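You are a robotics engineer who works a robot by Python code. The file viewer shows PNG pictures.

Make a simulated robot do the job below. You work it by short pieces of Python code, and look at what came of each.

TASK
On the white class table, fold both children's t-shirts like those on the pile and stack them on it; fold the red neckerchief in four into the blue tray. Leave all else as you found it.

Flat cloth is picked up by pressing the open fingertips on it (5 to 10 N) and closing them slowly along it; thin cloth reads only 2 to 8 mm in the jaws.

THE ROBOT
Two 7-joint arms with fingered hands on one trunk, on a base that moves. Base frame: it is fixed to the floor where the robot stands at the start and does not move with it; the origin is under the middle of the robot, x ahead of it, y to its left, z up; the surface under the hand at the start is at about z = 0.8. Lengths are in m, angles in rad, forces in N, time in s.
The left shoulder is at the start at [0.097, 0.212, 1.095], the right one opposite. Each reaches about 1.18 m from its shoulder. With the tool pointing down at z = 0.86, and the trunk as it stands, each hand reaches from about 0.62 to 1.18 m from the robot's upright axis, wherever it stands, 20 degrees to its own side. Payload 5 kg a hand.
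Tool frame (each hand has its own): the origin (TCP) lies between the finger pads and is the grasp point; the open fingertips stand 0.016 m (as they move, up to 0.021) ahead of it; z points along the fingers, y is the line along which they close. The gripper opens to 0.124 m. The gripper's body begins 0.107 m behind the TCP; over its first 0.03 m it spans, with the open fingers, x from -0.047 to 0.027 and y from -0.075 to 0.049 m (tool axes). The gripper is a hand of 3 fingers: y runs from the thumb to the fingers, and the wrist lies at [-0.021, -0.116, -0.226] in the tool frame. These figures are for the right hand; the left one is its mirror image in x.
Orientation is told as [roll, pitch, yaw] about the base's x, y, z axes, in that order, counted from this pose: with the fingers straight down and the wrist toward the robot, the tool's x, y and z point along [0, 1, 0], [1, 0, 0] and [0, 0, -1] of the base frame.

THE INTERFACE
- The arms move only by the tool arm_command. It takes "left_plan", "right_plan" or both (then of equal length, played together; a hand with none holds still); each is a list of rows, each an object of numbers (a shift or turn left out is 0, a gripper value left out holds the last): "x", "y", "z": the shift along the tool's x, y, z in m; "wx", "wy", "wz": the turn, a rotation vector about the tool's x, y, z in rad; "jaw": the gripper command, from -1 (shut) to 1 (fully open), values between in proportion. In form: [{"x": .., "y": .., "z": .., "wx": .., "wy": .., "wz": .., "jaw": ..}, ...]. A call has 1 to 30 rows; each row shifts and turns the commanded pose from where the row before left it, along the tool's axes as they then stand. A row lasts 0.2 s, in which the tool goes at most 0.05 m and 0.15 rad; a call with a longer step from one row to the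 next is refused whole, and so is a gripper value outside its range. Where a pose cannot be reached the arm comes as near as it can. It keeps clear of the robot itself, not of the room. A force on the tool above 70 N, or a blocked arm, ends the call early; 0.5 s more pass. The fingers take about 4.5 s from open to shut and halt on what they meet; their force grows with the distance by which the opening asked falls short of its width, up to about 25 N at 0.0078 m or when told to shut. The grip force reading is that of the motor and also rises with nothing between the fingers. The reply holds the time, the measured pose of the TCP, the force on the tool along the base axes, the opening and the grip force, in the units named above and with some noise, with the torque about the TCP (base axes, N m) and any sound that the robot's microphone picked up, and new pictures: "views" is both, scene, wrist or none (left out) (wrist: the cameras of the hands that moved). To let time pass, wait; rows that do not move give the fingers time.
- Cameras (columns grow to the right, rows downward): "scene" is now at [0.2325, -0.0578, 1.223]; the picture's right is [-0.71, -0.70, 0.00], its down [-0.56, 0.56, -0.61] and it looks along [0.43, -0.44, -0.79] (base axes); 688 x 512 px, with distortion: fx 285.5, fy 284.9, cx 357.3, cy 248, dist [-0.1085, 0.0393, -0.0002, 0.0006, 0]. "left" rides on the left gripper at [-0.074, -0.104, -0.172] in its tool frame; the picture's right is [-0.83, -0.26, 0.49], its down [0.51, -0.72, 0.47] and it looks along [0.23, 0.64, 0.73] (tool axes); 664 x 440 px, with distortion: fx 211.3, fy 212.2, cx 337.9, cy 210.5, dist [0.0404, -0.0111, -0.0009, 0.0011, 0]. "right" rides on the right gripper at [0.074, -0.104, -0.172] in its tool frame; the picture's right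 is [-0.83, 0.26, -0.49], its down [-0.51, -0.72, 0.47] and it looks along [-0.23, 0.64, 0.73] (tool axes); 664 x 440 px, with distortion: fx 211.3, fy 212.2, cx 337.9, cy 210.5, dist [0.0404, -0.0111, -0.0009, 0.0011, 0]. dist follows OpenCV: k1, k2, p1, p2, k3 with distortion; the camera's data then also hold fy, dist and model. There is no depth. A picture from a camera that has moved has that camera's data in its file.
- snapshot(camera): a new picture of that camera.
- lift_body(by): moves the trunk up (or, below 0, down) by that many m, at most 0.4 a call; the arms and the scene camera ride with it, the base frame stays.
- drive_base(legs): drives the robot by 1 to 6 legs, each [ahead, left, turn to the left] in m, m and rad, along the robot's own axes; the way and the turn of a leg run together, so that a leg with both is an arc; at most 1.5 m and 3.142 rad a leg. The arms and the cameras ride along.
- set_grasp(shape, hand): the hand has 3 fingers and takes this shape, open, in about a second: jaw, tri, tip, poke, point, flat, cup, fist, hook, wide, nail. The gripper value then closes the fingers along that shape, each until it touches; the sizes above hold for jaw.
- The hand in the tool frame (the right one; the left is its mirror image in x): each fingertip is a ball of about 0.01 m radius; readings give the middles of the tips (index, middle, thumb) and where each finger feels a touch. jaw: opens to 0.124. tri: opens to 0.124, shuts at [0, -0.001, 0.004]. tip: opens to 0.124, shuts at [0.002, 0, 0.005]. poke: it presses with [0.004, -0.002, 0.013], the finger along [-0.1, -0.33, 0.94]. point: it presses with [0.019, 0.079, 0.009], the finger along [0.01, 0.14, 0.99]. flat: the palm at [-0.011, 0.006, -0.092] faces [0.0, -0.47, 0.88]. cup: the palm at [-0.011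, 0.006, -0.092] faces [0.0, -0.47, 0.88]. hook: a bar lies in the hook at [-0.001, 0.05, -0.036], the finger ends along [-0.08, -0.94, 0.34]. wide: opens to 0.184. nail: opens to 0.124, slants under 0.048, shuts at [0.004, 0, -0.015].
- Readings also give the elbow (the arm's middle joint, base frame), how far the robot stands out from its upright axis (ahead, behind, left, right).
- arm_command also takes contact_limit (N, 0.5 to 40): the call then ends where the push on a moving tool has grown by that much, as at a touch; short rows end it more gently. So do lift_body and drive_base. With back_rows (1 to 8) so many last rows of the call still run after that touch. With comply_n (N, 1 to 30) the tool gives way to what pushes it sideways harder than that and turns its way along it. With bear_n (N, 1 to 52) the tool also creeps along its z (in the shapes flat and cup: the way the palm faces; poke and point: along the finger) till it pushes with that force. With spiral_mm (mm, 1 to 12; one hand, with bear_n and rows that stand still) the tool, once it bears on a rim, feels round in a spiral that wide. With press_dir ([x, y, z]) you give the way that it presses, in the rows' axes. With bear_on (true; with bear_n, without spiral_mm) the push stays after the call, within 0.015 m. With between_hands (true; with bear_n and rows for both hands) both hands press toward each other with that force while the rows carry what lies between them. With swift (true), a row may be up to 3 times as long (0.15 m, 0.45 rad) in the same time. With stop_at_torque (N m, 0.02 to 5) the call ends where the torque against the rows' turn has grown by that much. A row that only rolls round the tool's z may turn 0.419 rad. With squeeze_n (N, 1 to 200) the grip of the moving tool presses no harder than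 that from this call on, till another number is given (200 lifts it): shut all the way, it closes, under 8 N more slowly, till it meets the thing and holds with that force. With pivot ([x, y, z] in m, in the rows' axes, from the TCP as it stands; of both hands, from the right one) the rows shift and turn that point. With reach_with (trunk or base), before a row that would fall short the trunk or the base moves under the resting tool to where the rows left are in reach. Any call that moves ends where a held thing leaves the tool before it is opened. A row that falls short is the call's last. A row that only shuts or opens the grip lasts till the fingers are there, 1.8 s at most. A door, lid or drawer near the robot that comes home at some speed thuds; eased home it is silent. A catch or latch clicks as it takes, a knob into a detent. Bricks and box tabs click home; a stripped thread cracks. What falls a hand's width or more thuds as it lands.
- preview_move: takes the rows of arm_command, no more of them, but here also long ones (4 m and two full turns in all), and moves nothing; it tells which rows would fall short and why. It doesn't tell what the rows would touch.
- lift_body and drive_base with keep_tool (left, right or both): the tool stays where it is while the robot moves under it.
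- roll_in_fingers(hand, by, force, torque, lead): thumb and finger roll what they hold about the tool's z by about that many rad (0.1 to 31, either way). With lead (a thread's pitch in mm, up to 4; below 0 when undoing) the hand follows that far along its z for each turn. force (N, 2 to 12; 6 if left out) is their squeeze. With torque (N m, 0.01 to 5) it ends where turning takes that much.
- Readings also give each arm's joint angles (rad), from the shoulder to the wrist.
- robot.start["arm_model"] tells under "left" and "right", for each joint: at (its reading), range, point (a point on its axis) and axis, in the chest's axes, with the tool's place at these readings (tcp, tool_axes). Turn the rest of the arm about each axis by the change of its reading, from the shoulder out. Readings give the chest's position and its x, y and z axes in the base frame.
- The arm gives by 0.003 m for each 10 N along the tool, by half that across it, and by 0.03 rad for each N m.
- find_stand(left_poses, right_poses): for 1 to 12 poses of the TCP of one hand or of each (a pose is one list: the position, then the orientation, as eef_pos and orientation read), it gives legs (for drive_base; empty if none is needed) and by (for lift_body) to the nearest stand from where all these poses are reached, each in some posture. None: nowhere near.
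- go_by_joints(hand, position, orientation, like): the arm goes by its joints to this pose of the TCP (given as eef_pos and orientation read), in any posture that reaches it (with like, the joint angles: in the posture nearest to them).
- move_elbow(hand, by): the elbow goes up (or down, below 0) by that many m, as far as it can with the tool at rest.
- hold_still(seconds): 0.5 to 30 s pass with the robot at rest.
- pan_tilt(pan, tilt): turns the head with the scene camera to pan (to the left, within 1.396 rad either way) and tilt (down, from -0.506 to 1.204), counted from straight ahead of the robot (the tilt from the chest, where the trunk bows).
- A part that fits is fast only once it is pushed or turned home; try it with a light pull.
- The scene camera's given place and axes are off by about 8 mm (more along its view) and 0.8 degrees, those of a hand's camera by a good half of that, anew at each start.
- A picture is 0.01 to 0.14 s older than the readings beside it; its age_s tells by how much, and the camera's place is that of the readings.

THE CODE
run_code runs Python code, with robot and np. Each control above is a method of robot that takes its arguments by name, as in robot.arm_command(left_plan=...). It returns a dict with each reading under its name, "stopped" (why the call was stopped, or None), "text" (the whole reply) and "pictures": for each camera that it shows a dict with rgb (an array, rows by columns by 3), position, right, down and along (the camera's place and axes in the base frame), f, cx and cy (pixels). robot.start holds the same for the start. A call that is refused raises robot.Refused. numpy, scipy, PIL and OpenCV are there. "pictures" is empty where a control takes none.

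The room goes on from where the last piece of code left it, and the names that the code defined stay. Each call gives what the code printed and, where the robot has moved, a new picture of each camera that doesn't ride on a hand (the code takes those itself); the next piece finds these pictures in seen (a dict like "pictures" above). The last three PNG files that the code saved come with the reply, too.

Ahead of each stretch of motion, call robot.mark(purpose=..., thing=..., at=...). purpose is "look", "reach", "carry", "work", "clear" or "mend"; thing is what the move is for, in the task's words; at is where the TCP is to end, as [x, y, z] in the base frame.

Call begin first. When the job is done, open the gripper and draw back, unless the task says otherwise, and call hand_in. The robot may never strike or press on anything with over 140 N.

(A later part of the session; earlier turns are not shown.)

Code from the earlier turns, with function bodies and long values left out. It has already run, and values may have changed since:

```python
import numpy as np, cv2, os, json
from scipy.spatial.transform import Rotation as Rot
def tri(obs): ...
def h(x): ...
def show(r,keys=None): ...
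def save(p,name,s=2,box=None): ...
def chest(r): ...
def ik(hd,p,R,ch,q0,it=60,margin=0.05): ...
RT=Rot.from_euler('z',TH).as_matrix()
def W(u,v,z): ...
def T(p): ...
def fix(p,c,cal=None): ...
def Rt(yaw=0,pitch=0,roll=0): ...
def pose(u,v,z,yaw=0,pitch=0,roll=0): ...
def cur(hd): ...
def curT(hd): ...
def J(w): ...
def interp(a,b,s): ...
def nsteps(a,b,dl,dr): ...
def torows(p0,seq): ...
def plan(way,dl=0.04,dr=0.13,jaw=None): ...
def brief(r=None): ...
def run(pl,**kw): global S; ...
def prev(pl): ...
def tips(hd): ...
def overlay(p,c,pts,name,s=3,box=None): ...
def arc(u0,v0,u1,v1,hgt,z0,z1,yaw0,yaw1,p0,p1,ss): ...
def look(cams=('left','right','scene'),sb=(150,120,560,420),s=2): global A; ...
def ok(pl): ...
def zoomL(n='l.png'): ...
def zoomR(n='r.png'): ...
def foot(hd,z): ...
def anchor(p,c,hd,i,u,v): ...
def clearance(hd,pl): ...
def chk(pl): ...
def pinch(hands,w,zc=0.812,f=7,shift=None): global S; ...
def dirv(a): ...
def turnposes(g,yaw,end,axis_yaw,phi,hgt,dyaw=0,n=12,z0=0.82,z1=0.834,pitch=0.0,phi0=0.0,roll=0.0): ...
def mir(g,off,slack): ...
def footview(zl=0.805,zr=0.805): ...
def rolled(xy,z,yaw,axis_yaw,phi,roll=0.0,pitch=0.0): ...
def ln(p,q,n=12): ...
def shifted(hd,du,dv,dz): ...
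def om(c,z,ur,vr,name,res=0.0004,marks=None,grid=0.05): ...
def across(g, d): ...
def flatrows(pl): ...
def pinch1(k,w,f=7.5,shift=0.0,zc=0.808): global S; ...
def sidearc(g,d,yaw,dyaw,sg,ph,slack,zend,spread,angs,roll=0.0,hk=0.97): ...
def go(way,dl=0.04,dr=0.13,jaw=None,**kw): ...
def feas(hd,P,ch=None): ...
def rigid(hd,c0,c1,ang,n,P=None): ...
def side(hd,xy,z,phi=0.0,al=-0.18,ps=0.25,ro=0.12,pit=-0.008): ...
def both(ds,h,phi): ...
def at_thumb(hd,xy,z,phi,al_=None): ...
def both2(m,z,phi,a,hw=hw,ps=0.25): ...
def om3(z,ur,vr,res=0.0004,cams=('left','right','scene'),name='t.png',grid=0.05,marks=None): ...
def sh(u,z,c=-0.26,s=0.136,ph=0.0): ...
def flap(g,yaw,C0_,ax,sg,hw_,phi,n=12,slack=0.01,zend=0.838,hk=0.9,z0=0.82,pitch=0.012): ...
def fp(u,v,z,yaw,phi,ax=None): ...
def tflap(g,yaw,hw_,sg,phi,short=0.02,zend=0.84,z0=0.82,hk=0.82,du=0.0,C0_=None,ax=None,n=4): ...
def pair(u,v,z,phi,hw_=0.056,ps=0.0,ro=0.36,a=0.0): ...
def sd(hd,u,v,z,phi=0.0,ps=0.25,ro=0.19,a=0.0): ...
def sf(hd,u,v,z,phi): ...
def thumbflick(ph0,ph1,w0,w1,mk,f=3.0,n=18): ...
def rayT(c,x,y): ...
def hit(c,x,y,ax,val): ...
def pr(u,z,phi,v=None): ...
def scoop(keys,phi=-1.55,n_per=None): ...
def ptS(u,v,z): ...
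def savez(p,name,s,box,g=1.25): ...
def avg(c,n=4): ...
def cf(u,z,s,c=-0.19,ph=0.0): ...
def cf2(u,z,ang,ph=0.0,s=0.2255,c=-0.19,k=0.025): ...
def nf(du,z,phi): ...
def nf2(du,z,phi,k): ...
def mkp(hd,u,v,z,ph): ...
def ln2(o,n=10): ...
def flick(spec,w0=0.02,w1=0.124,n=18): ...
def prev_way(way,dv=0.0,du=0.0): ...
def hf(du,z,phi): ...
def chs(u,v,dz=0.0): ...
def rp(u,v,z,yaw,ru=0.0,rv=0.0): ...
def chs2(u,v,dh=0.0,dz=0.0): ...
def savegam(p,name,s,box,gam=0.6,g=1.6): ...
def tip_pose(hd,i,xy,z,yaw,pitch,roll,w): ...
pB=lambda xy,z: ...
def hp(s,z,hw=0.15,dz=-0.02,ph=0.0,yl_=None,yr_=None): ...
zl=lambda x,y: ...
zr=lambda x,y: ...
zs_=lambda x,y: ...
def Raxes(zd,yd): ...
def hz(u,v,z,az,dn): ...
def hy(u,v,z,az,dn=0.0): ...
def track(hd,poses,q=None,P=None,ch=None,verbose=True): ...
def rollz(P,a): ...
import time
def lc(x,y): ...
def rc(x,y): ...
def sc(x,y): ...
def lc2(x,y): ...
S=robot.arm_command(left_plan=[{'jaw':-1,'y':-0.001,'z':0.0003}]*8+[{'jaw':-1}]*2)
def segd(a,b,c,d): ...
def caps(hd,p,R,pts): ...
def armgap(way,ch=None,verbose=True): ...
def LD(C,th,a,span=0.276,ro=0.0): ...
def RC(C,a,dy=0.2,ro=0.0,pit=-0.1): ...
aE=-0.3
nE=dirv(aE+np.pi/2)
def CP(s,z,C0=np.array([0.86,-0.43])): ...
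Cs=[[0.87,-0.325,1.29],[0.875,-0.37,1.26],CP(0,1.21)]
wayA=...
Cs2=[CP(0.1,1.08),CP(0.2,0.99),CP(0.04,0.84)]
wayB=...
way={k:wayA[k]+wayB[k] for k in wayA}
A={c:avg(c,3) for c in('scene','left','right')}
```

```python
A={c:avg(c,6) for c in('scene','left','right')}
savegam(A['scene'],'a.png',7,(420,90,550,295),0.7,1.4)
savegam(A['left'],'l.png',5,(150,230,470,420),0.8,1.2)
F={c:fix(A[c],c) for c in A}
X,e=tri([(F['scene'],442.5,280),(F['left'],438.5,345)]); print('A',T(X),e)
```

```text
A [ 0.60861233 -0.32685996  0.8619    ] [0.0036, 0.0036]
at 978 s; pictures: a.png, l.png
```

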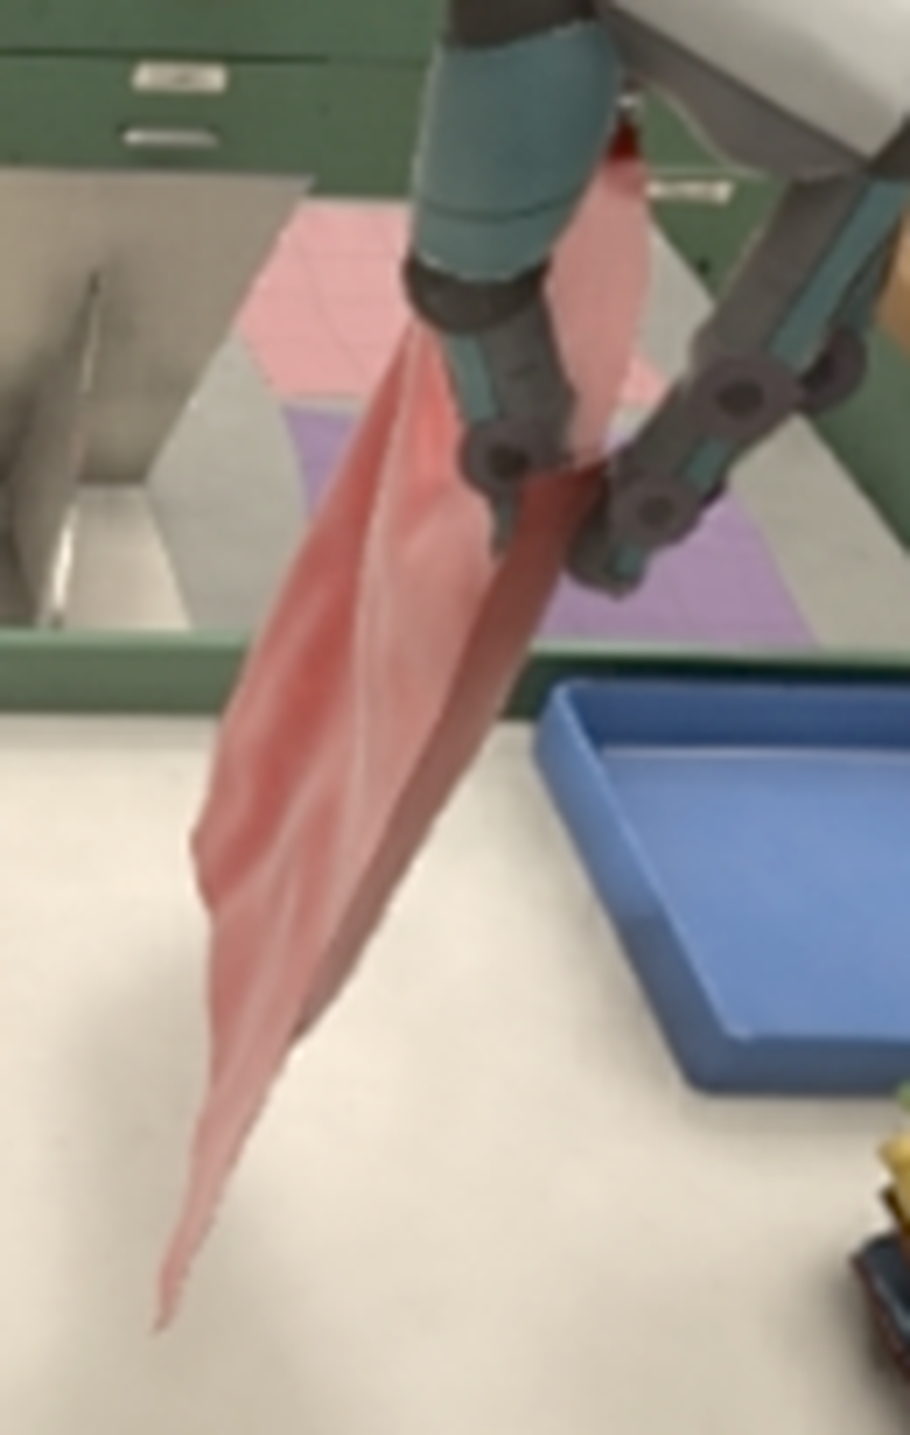

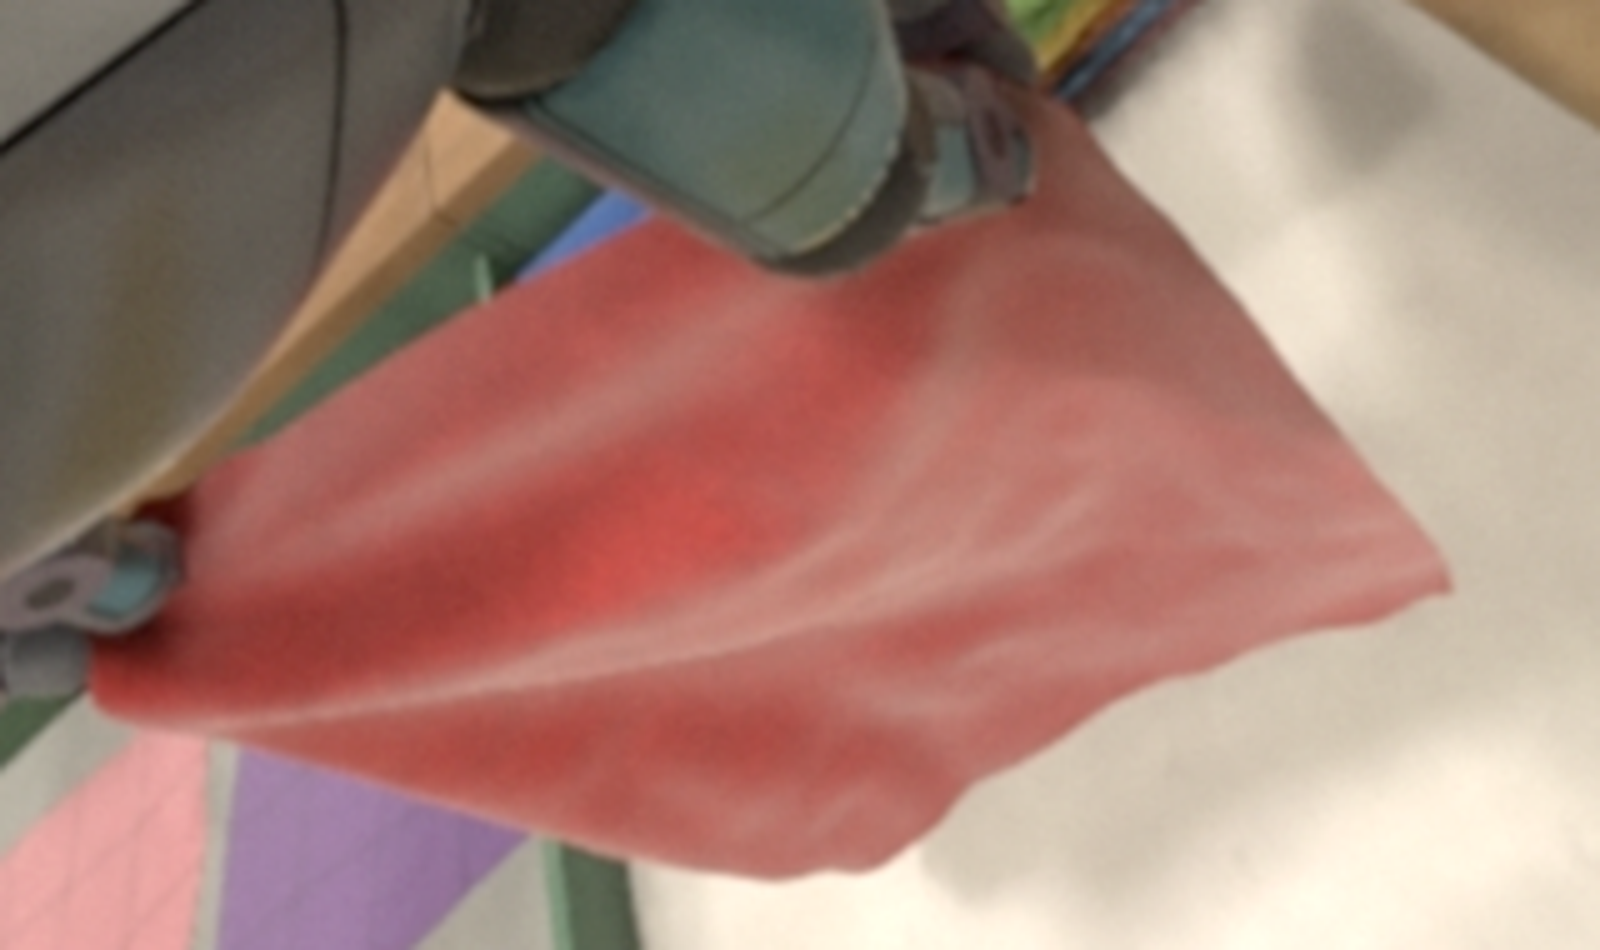

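```python
for a,b in(((447.4,210.7),(305,406)),((447.4,210.7),(323,404)),((450,220),(344,387))):
    X,e=tri([(F['scene'],*a),(F['left'],*b)]); print(T(X).round(3),e)
SP=0.267
for rr in(-0.45,-0.65):
    Cs2=[CP(0.03,1.15),CP(0.11,1.07),CP(0.21,0.99)]
    wayB={'left':[LD(c,np.pi/2,aE,SP,ro=r) for c,r in zip(Cs2,(-0.4,-0.45,-0.45))],'right':[RC(c,aE,dy=0.2,ro=r) for c,r in zip(Cs2,(rr*0.8,rr,rr))]}
    armgap(wayB); print(prev_way(wayB))
```

```text
[ 0.978 -0.435  0.771] [0.0108, 0.0108]
[ 0.875 -0.387  0.86 ] [0.0024, 0.0024]
[ 0.804 -0.374  0.887] [0.0017, 0.0017]
0 (0.047, 'fing', 'fore') {'left': 0, 'right': 0} L [ 1.4  0.3 -1.   1.7  1.8 -1.2 -0.7] R [ 1.7  0.8 -1.2  1.6  0.7 -1.6  0.7]
1 (0.049, 'fing', 'fore') {'left': 0, 'right': 0} L [ 1.3  0.4 -0.9  1.6  1.9 -1.2 -0.9] R [ 1.6  0.6 -1.3  1.5  0.6 -1.6  0.8]
2 (0.057, 'fing', 'fore') {'left': 0, 'right': 0} L [ 1.2  0.5 -0.9  1.5  1.9 -1.3 -1.2] R [ 1.6  0.4 -1.4  1.3  0.5 -1.5  0.8]
every row is in reach
0 (0.032, 'fing', 'fore') {'left': 0, 'right': 0} L [ 1.4  0.3 -1.   1.7  1.8 -1.2 -0.7] R [ 1.7  0.7 -1.3  1.6  0.7 -1.7  0.6]
1 (0.033, 'fing', 'fore') {'left': 0, 'right': 0} L [ 1.3  0.4 -0.9  1.6  1.9 -1.2 -0.9] R [ 1.7  0.5 -1.4  1.4  0.5 -1.7  0.7]
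2 (0.038, 'palm', 'fore') {'left': 0, 'right': 0} L [ 1.2  0.5 -0.9  1.5  1.9 -1.3 -1.2] R [ 1.6  0.3 -1.4  1.2  0.5 -1.6  0.7]
every row is in reach
at 978 s; pictures: scene
```

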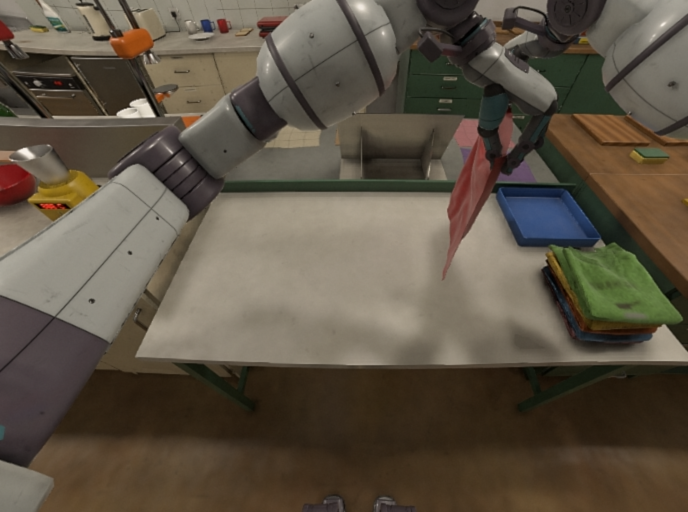

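```python
c=CP(0.02,1.175)
way={'left':[LD(c,np.pi/2,aE,SP,ro=-0.45)],'right':[RC(c,aE,dy=0.25,ro=-0.55)]}
armgap(way)
robot.mark(purpose='work',thing='red neckerchief',at=list(map(float,W(*CP(0.21,0.99)))))
go(way,dl=0.015,dr=0.08)
time.sleep(1.0)
A={c:avg(c,3) for c in('scene','left','right')}
savegam(A['scene'],'a.png',6,(390,70,560,305),0.7,1.4); save(A['left'],'l.png',2); save(A['right'],'r.png',2)
```

```text
0 (0.031, 'fing', 'fore') {'left': 0, 'right': 0} L [ 1.4  0.3 -1.   1.7  1.8 -1.2 -0.7] R [ 1.8  0.7 -1.3  1.6  0.7 -1.7  0.6]
reach True {'left': (0.232, 'elbow', 'mug', 6), 'right': (0.267, 'elbow', 'pile', 0)}
t 979.6 stopped None
  left [ 0.6103 -0.3307  1.1756 -1.872  -0.443  -0.005 ] F [2.4, -2.4, -0.5] w 0.0 g 25.6 elb [0.5  0.2  1.14]
  right [ 0.8676 -0.4101  1.1754 -0.033   0.037  -0.534 ] F [-1.1, 2.9, 0.8] w 0.0 g 25.0 elb [ 0.45 -0.61  1.29]
at 982 s; pictures: scene, a.png, l.png, r.png
```

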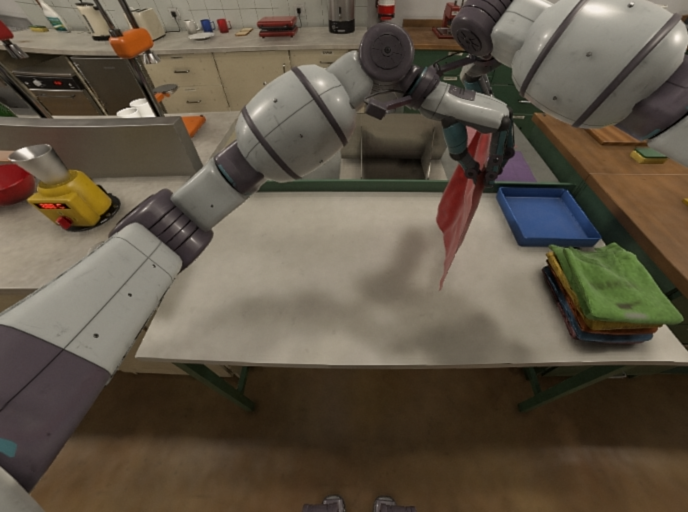

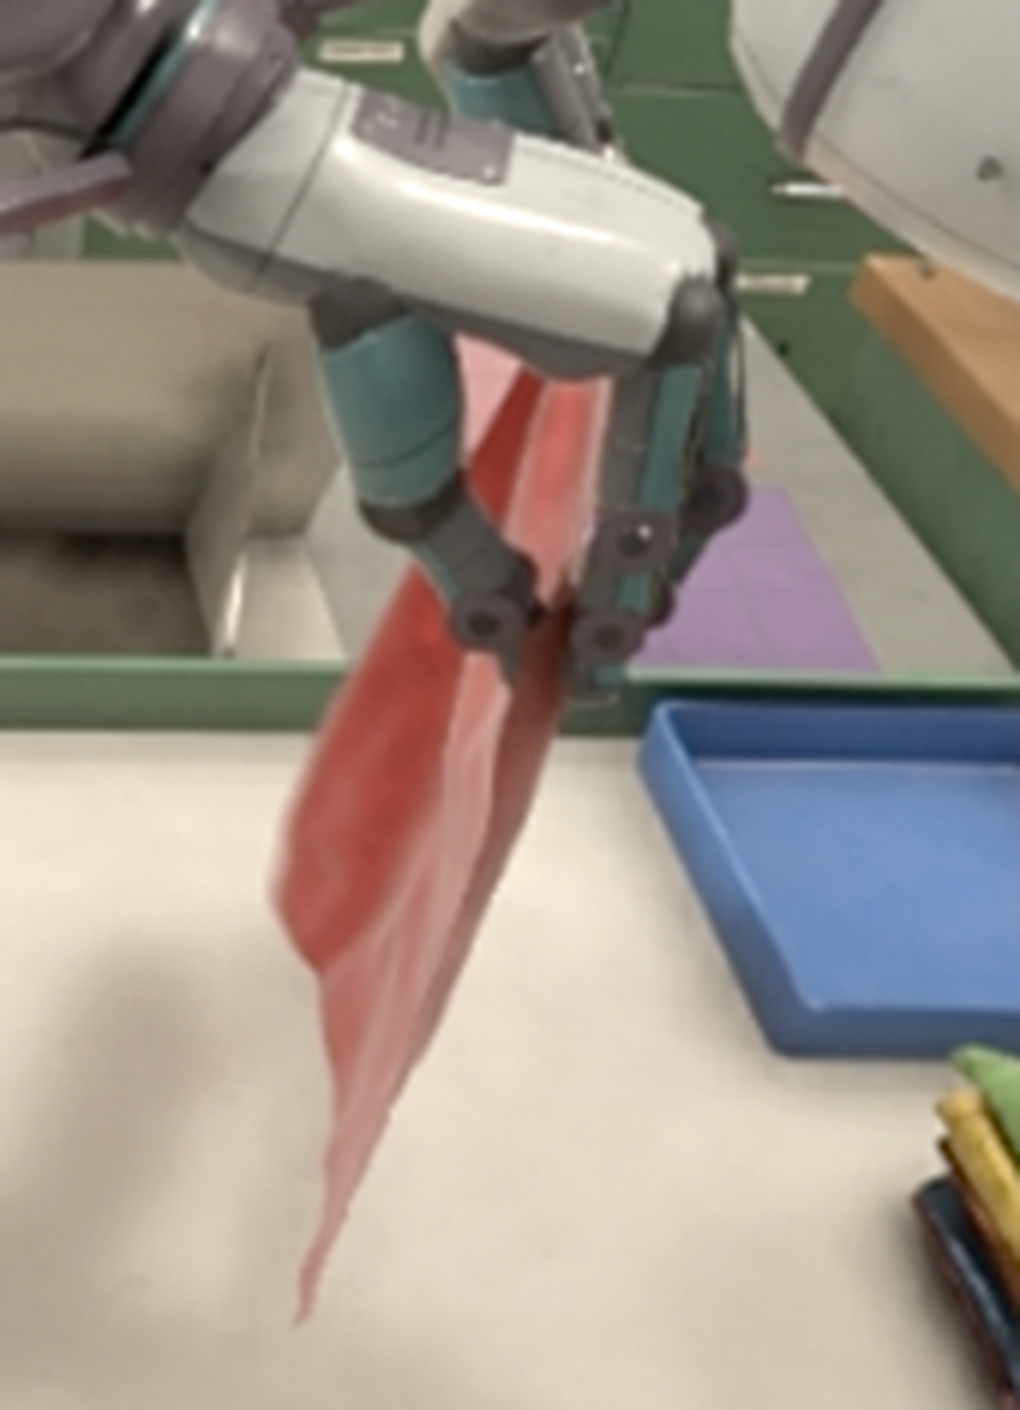

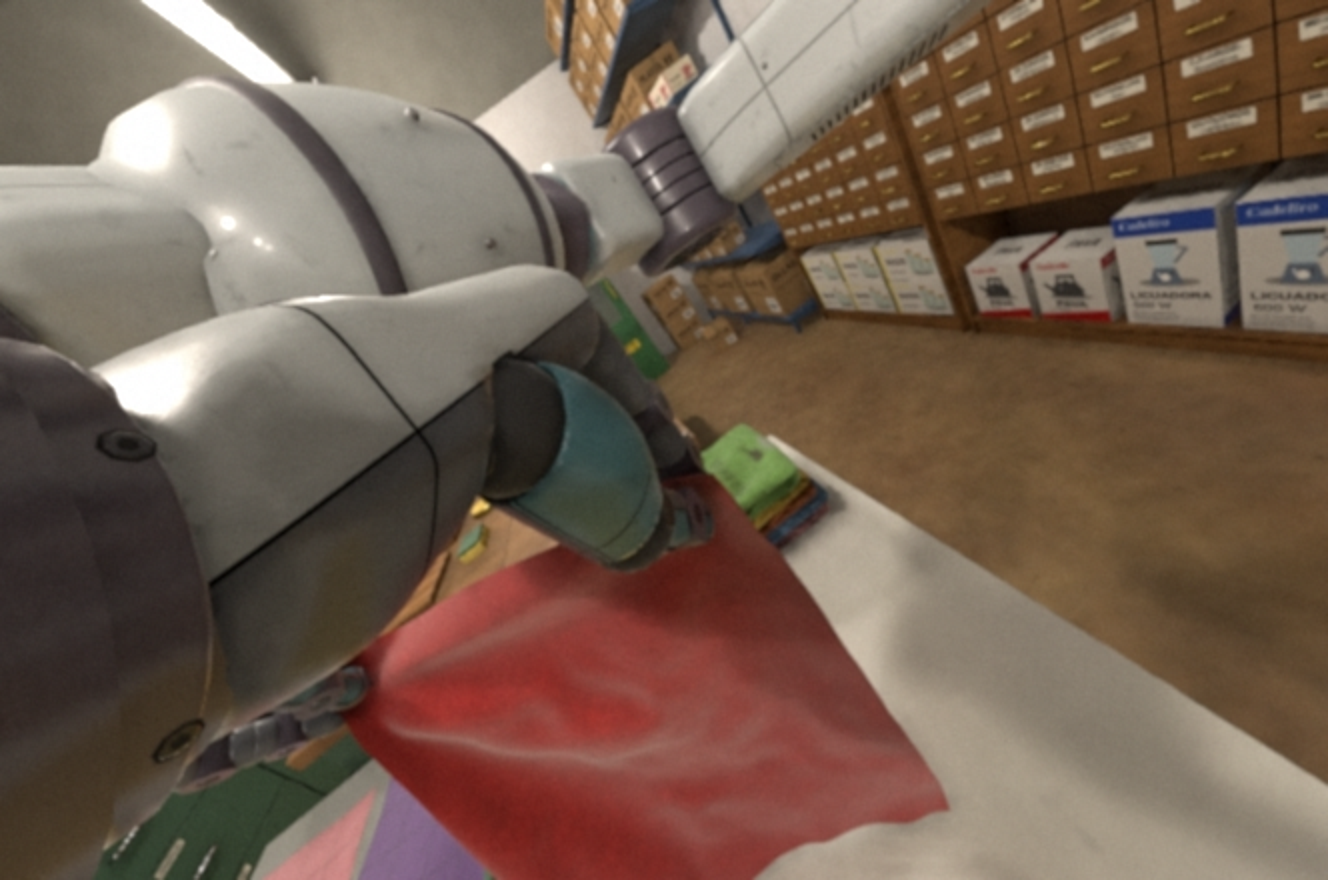

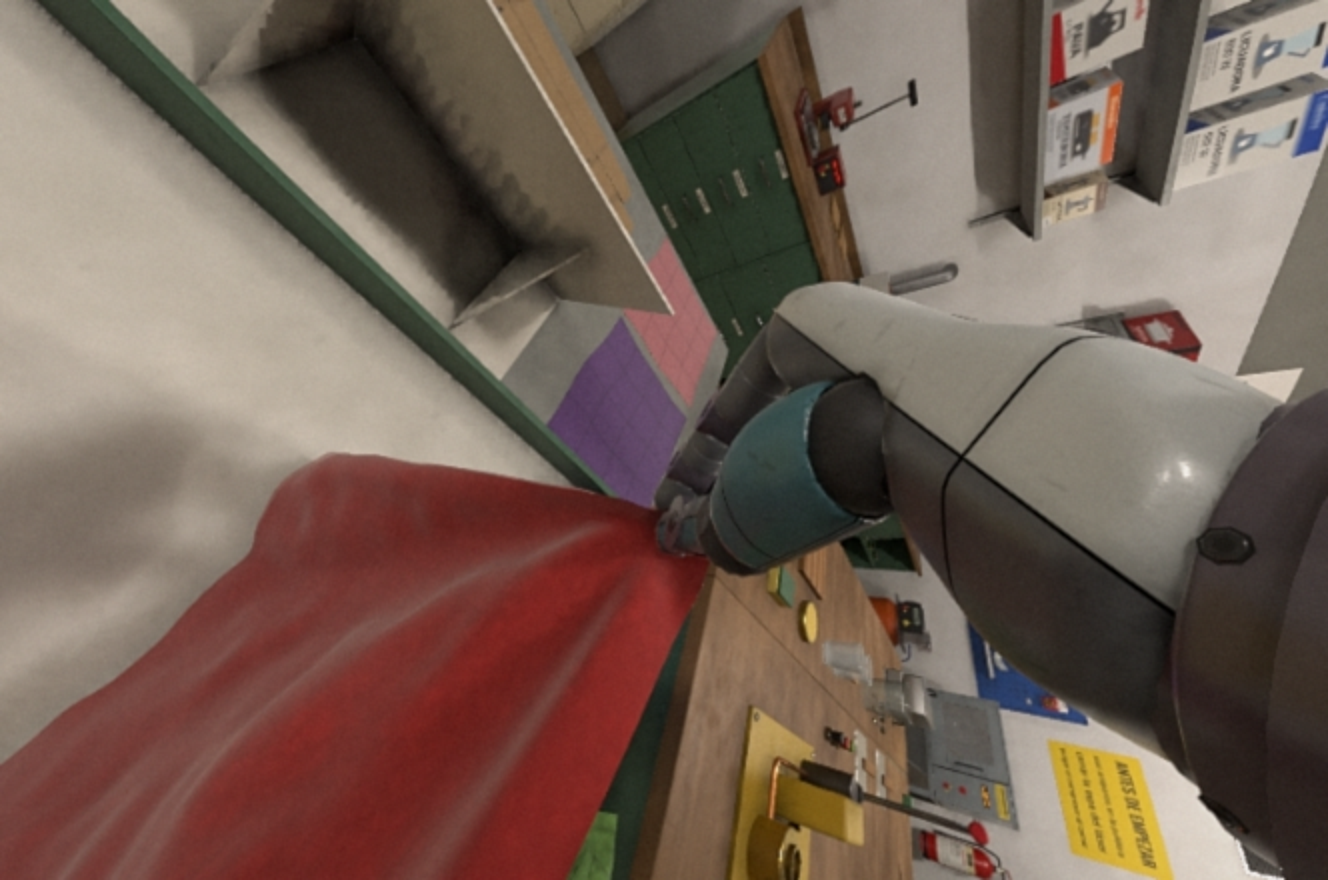

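```python
SP=0.262
Cs2=[CP(0.06,1.13),CP(0.135,1.06),CP(0.22,0.99)]
wayB={'left':[LD(c,np.pi/2,aE,SP,ro=-0.45) for c in Cs2],'right':[RC(c,aE,dy=0.25,ro=r) for c,r in zip(Cs2,(-0.55,-0.55,-0.5))]}
armgap(wayB)
go(wayB,dl=0.022,dr=0.08)
A={c:avg(c,3) for c in('scene','left','right')}
savegam(A['scene'],'a.png',6,(310,130,520,335),0.7,1.4); save(A['left'],'l.png',2); save(A['right'],'r.png',2)
```

```text
0 (0.033, 'fing', 'fore') {'left': 0, 'right': 0} L [ 1.4  0.3 -1.   1.7  1.9 -1.2 -0.8] R [ 1.7  0.6 -1.3  1.6  0.7 -1.7  0.6]
1 (0.04, 'fing', 'fore') {'left': 0, 'right': 0} L [ 1.3  0.4 -0.9  1.6  1.9 -1.2 -1. ] R [ 1.7  0.5 -1.3  1.4  0.6 -1.6  0.7]
2 (0.053, 'palm', 'cam') {'left': 0, 'right': 0} L [ 1.2  0.5 -0.9  1.5  2.  -1.3 -1.2] R [ 1.6  0.3 -1.4  1.3  0.5 -1.5  0.8]
reach True {'left': (0.131, 'elbow', 'counter', 13), 'right': (0.161, 'palm', 'carton', 13)}
t 985.6 stopped None
  left [ 0.6724 -0.1428  0.9886 -1.864  -0.452   0.002 ] F [0.7, -0.4, -0.6] w 0.0 g 24.6 elb [0.41 0.31 1.07]
  right [ 0.9244 -0.2211  0.9883 -0.025   0.03   -0.489 ] F [0.2, 0.6, 0.1] w 0.0 g 24.1 elb [ 0.52 -0.46  1.2 ]
at 986 s; pictures: scene, a.png, l.png, r.png
```

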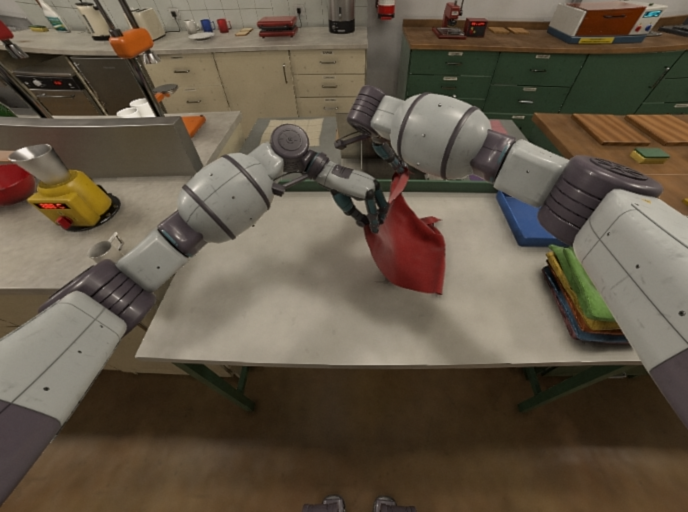

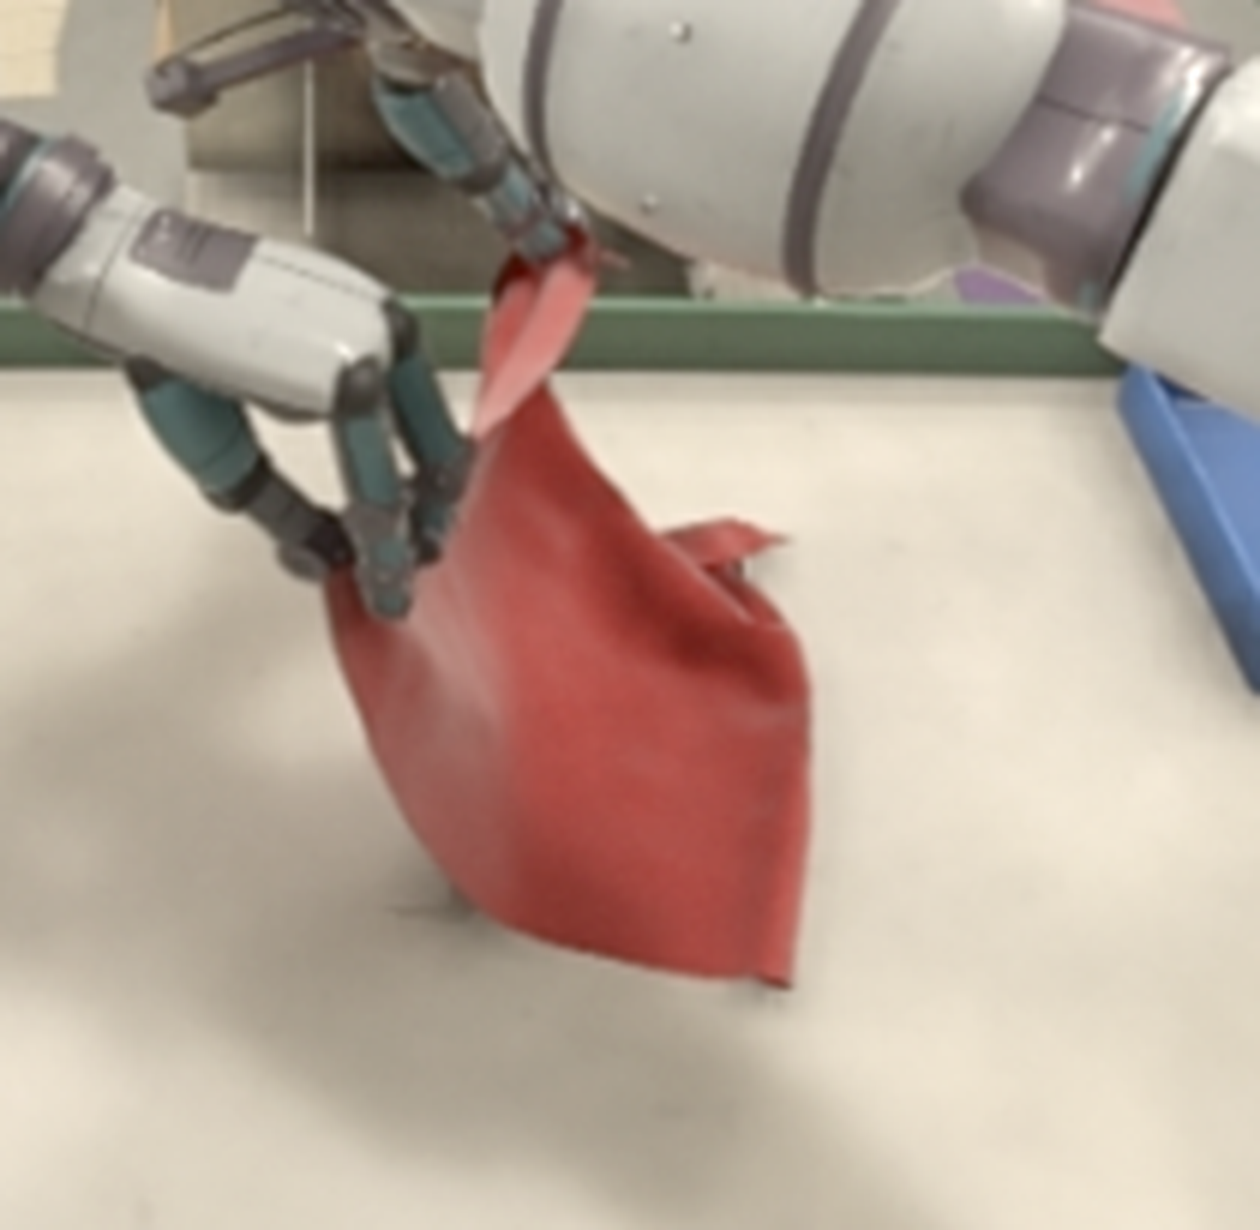

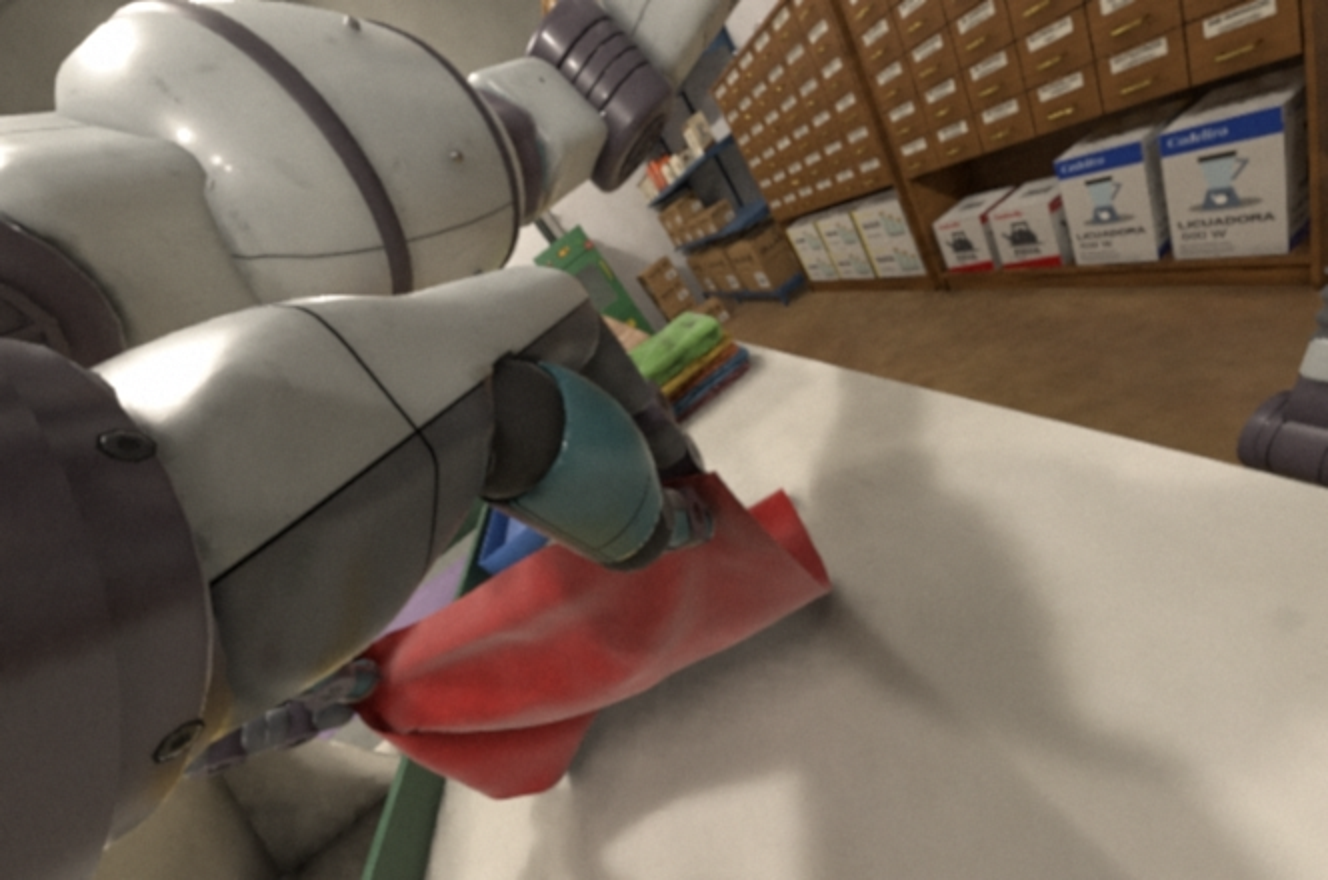

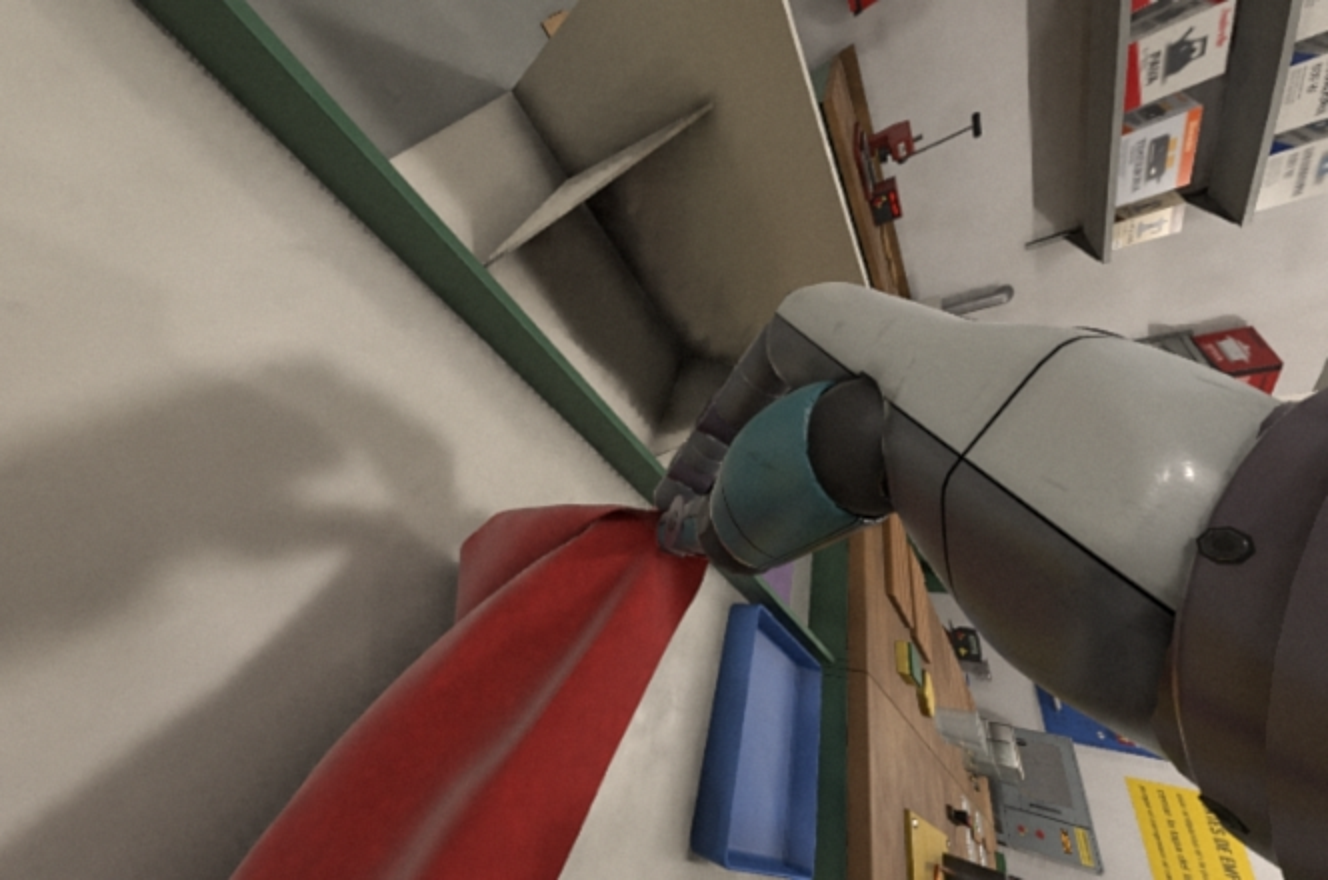

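```python
Cs2=[([0.925,-0.15,0.98],-0.24,-0.3,-0.45),([0.915,-0.06,0.975],-0.16,-0.15,-0.4)]
wayB={'left':[LD(c,np.pi/2,a,SP,ro=rl) for c,a,rl,rr in Cs2],'right':[RC(c,a,dy=0.3,ro=rr) for c,a,rl,rr in Cs2]}
armgap(wayB)
robot.mark(purpose='work',thing='red neckerchief',at=list(map(float,W(0.915,-0.06,0.975))))
go(wayB,dl=0.028,dr=0.08)
A={c:avg(c,3) for c in('scene','left','right')}
savegam(A['scene'],'a.png',6,(260,130,470,335),0.7,1.4); save(A['left'],'l.png',2); save(A['right'],'r.png',2)
```

```text
0 (0.051, 'palm', 'cam') {'left': 0, 'right': 0} L [ 1.2  0.6 -0.9  1.6  1.9 -1.3 -1.1] R [ 1.6  0.3 -1.4  1.2  0.6 -1.5  0.7]
1 (0.049, 'wrist', 'cam') {'left': 0, 'right': 0} L [ 1.2  0.8 -0.9  1.7  1.8 -1.3 -1. ] R [ 1.6  0.2 -1.4  1.2  0.6 -1.4  0.8]
reach True {'left': (0.13, 'elbow', 'counter', 0), 'right': (0.163, 'palm', 'carton', 0)}
t 988.7 stopped None
  left [ 0.6569 -0.0183  0.9756 -1.734  -0.145  -0.002 ] F [0.7, -0.5, -0.4] w 0.0 g 24.5 elb [0.36 0.4  1.11]
  right [ 0.9151 -0.0594  0.9756  0.152   0.017  -0.377 ] F [0.5, -0.3, -0.1] w 0.0 g 25.0 elb [ 0.53 -0.37  1.19]
at 989 s; pictures: scene, a.png, l.png, r.png
```

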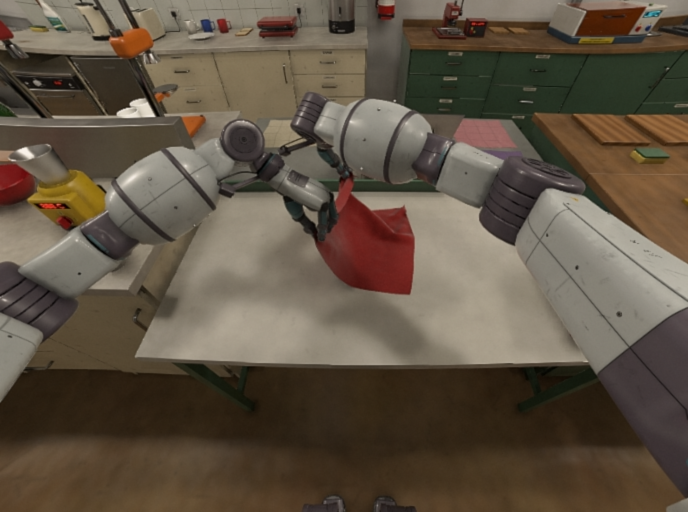

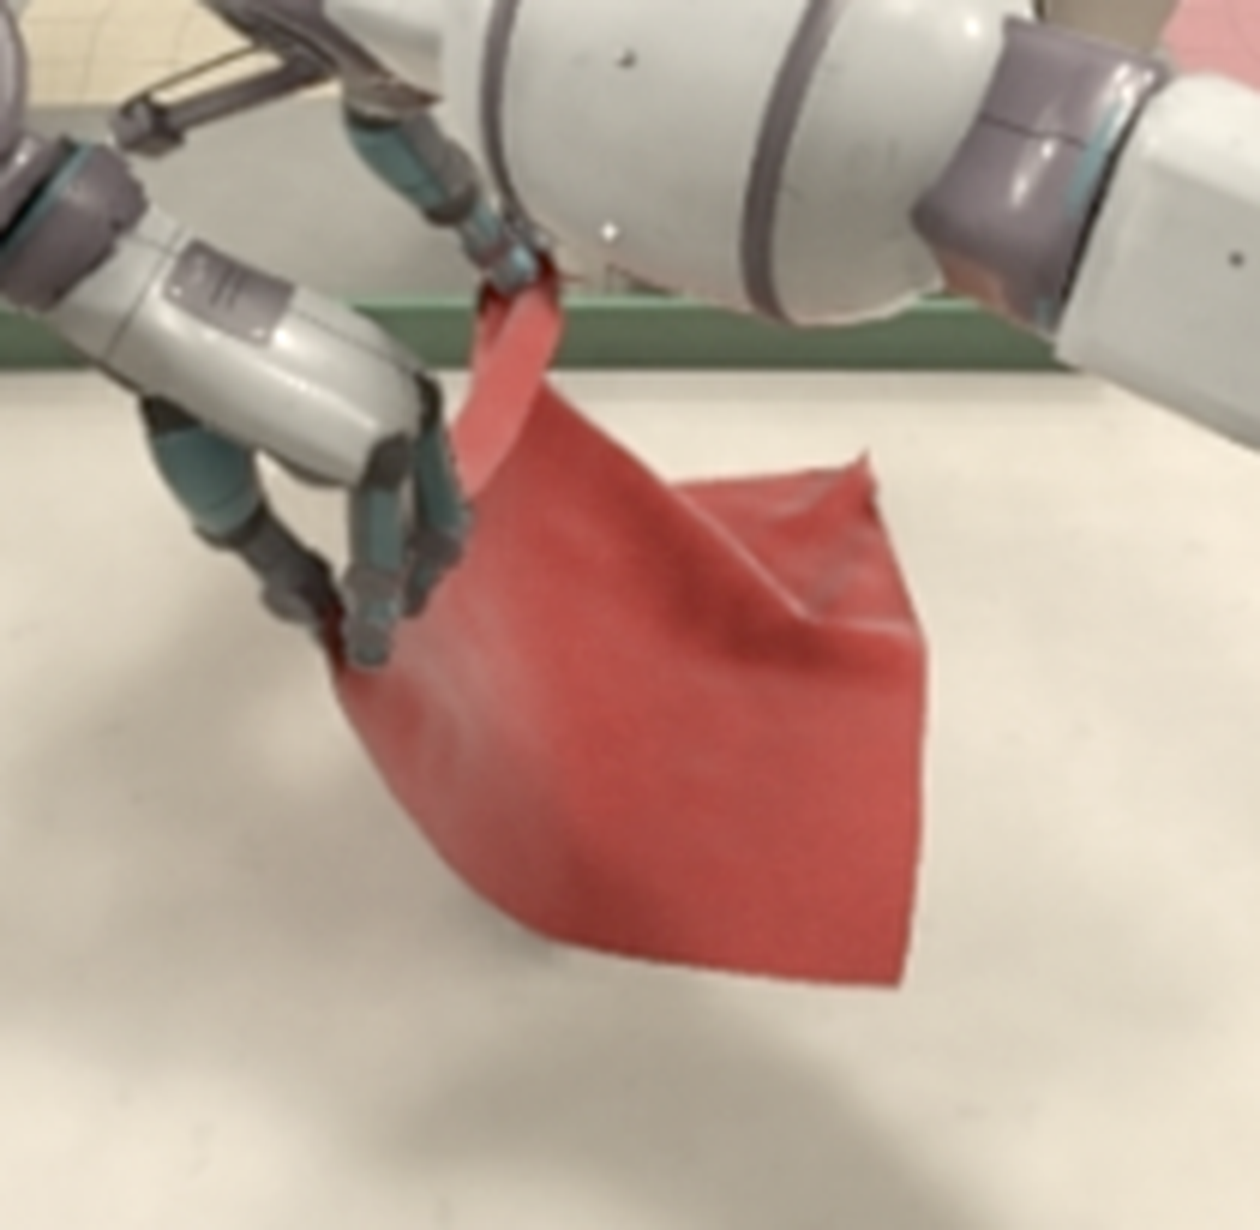

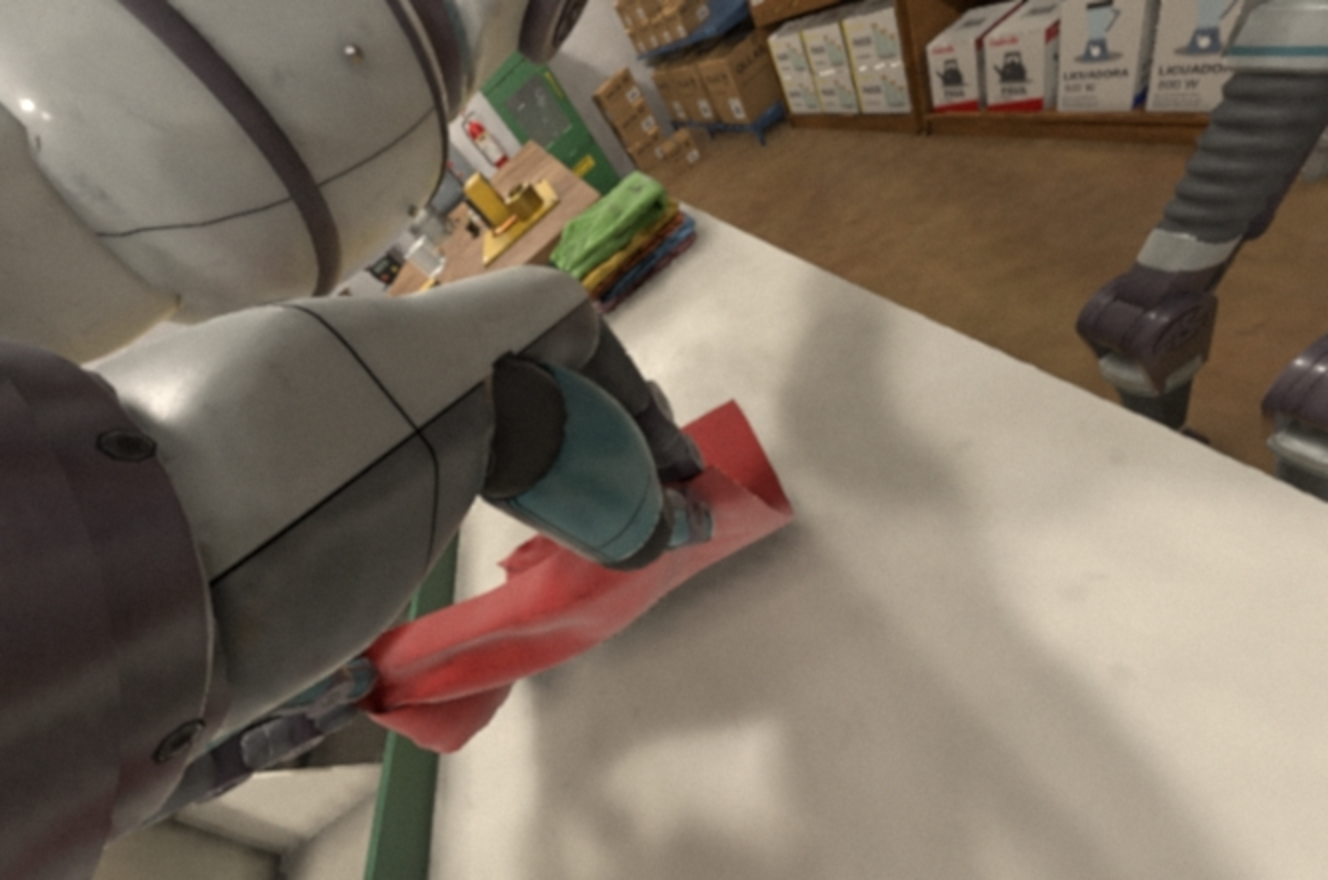

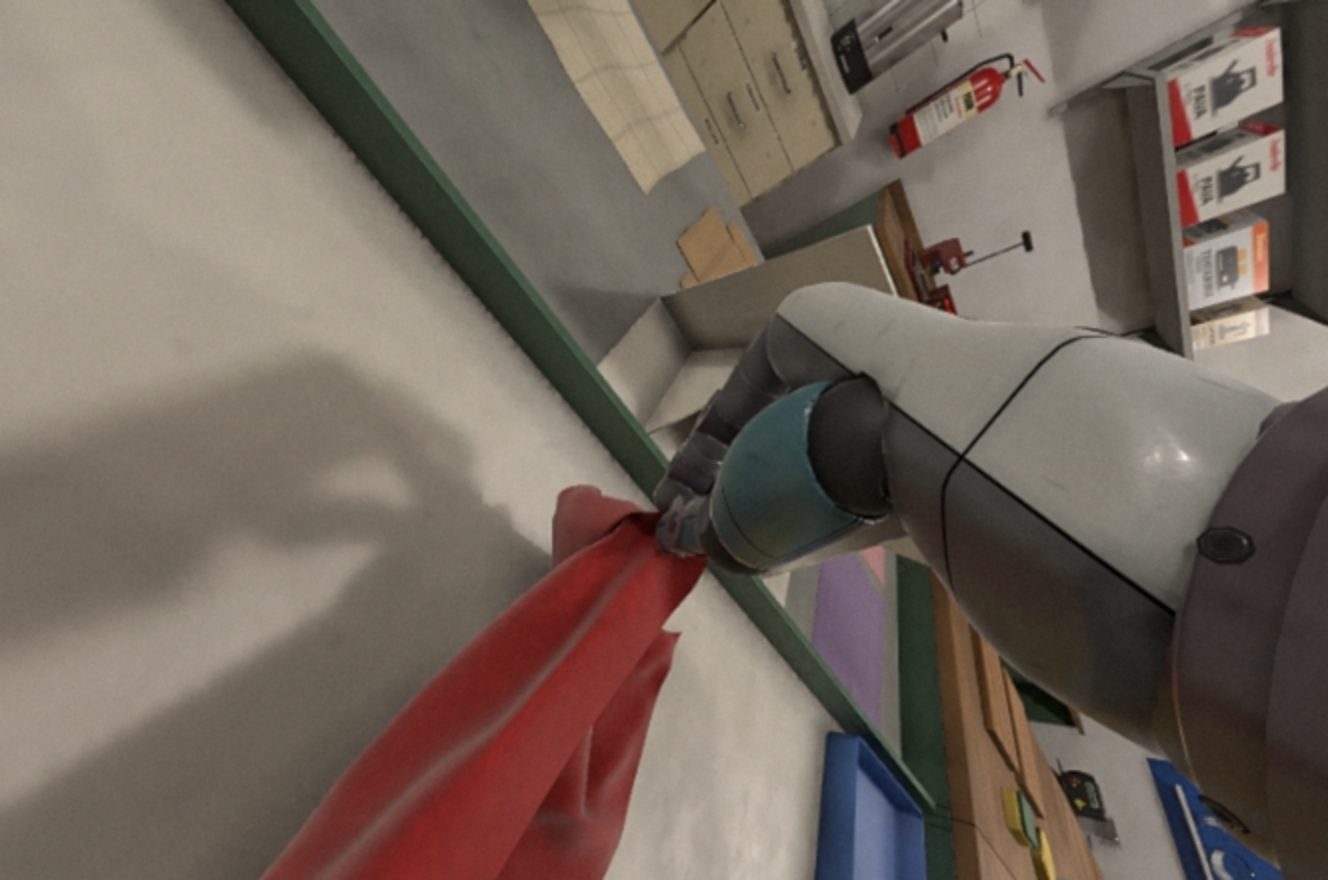

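```python
A={c:avg(c,6) for c in('scene','left','right')}
om3(0.806,(0.54,1.02),(-0.38,0.0),0.0006,cams=('scene','right','left'))
savegam(A['scene'],'a.png',14,(350,190,430,260),0.8,1.5); savegam(A['right'],'r.png',8,(230,280,370,440),0.8,1.6)
```

```text
at 989 s; pictures: t.png, a.png, r.png
```

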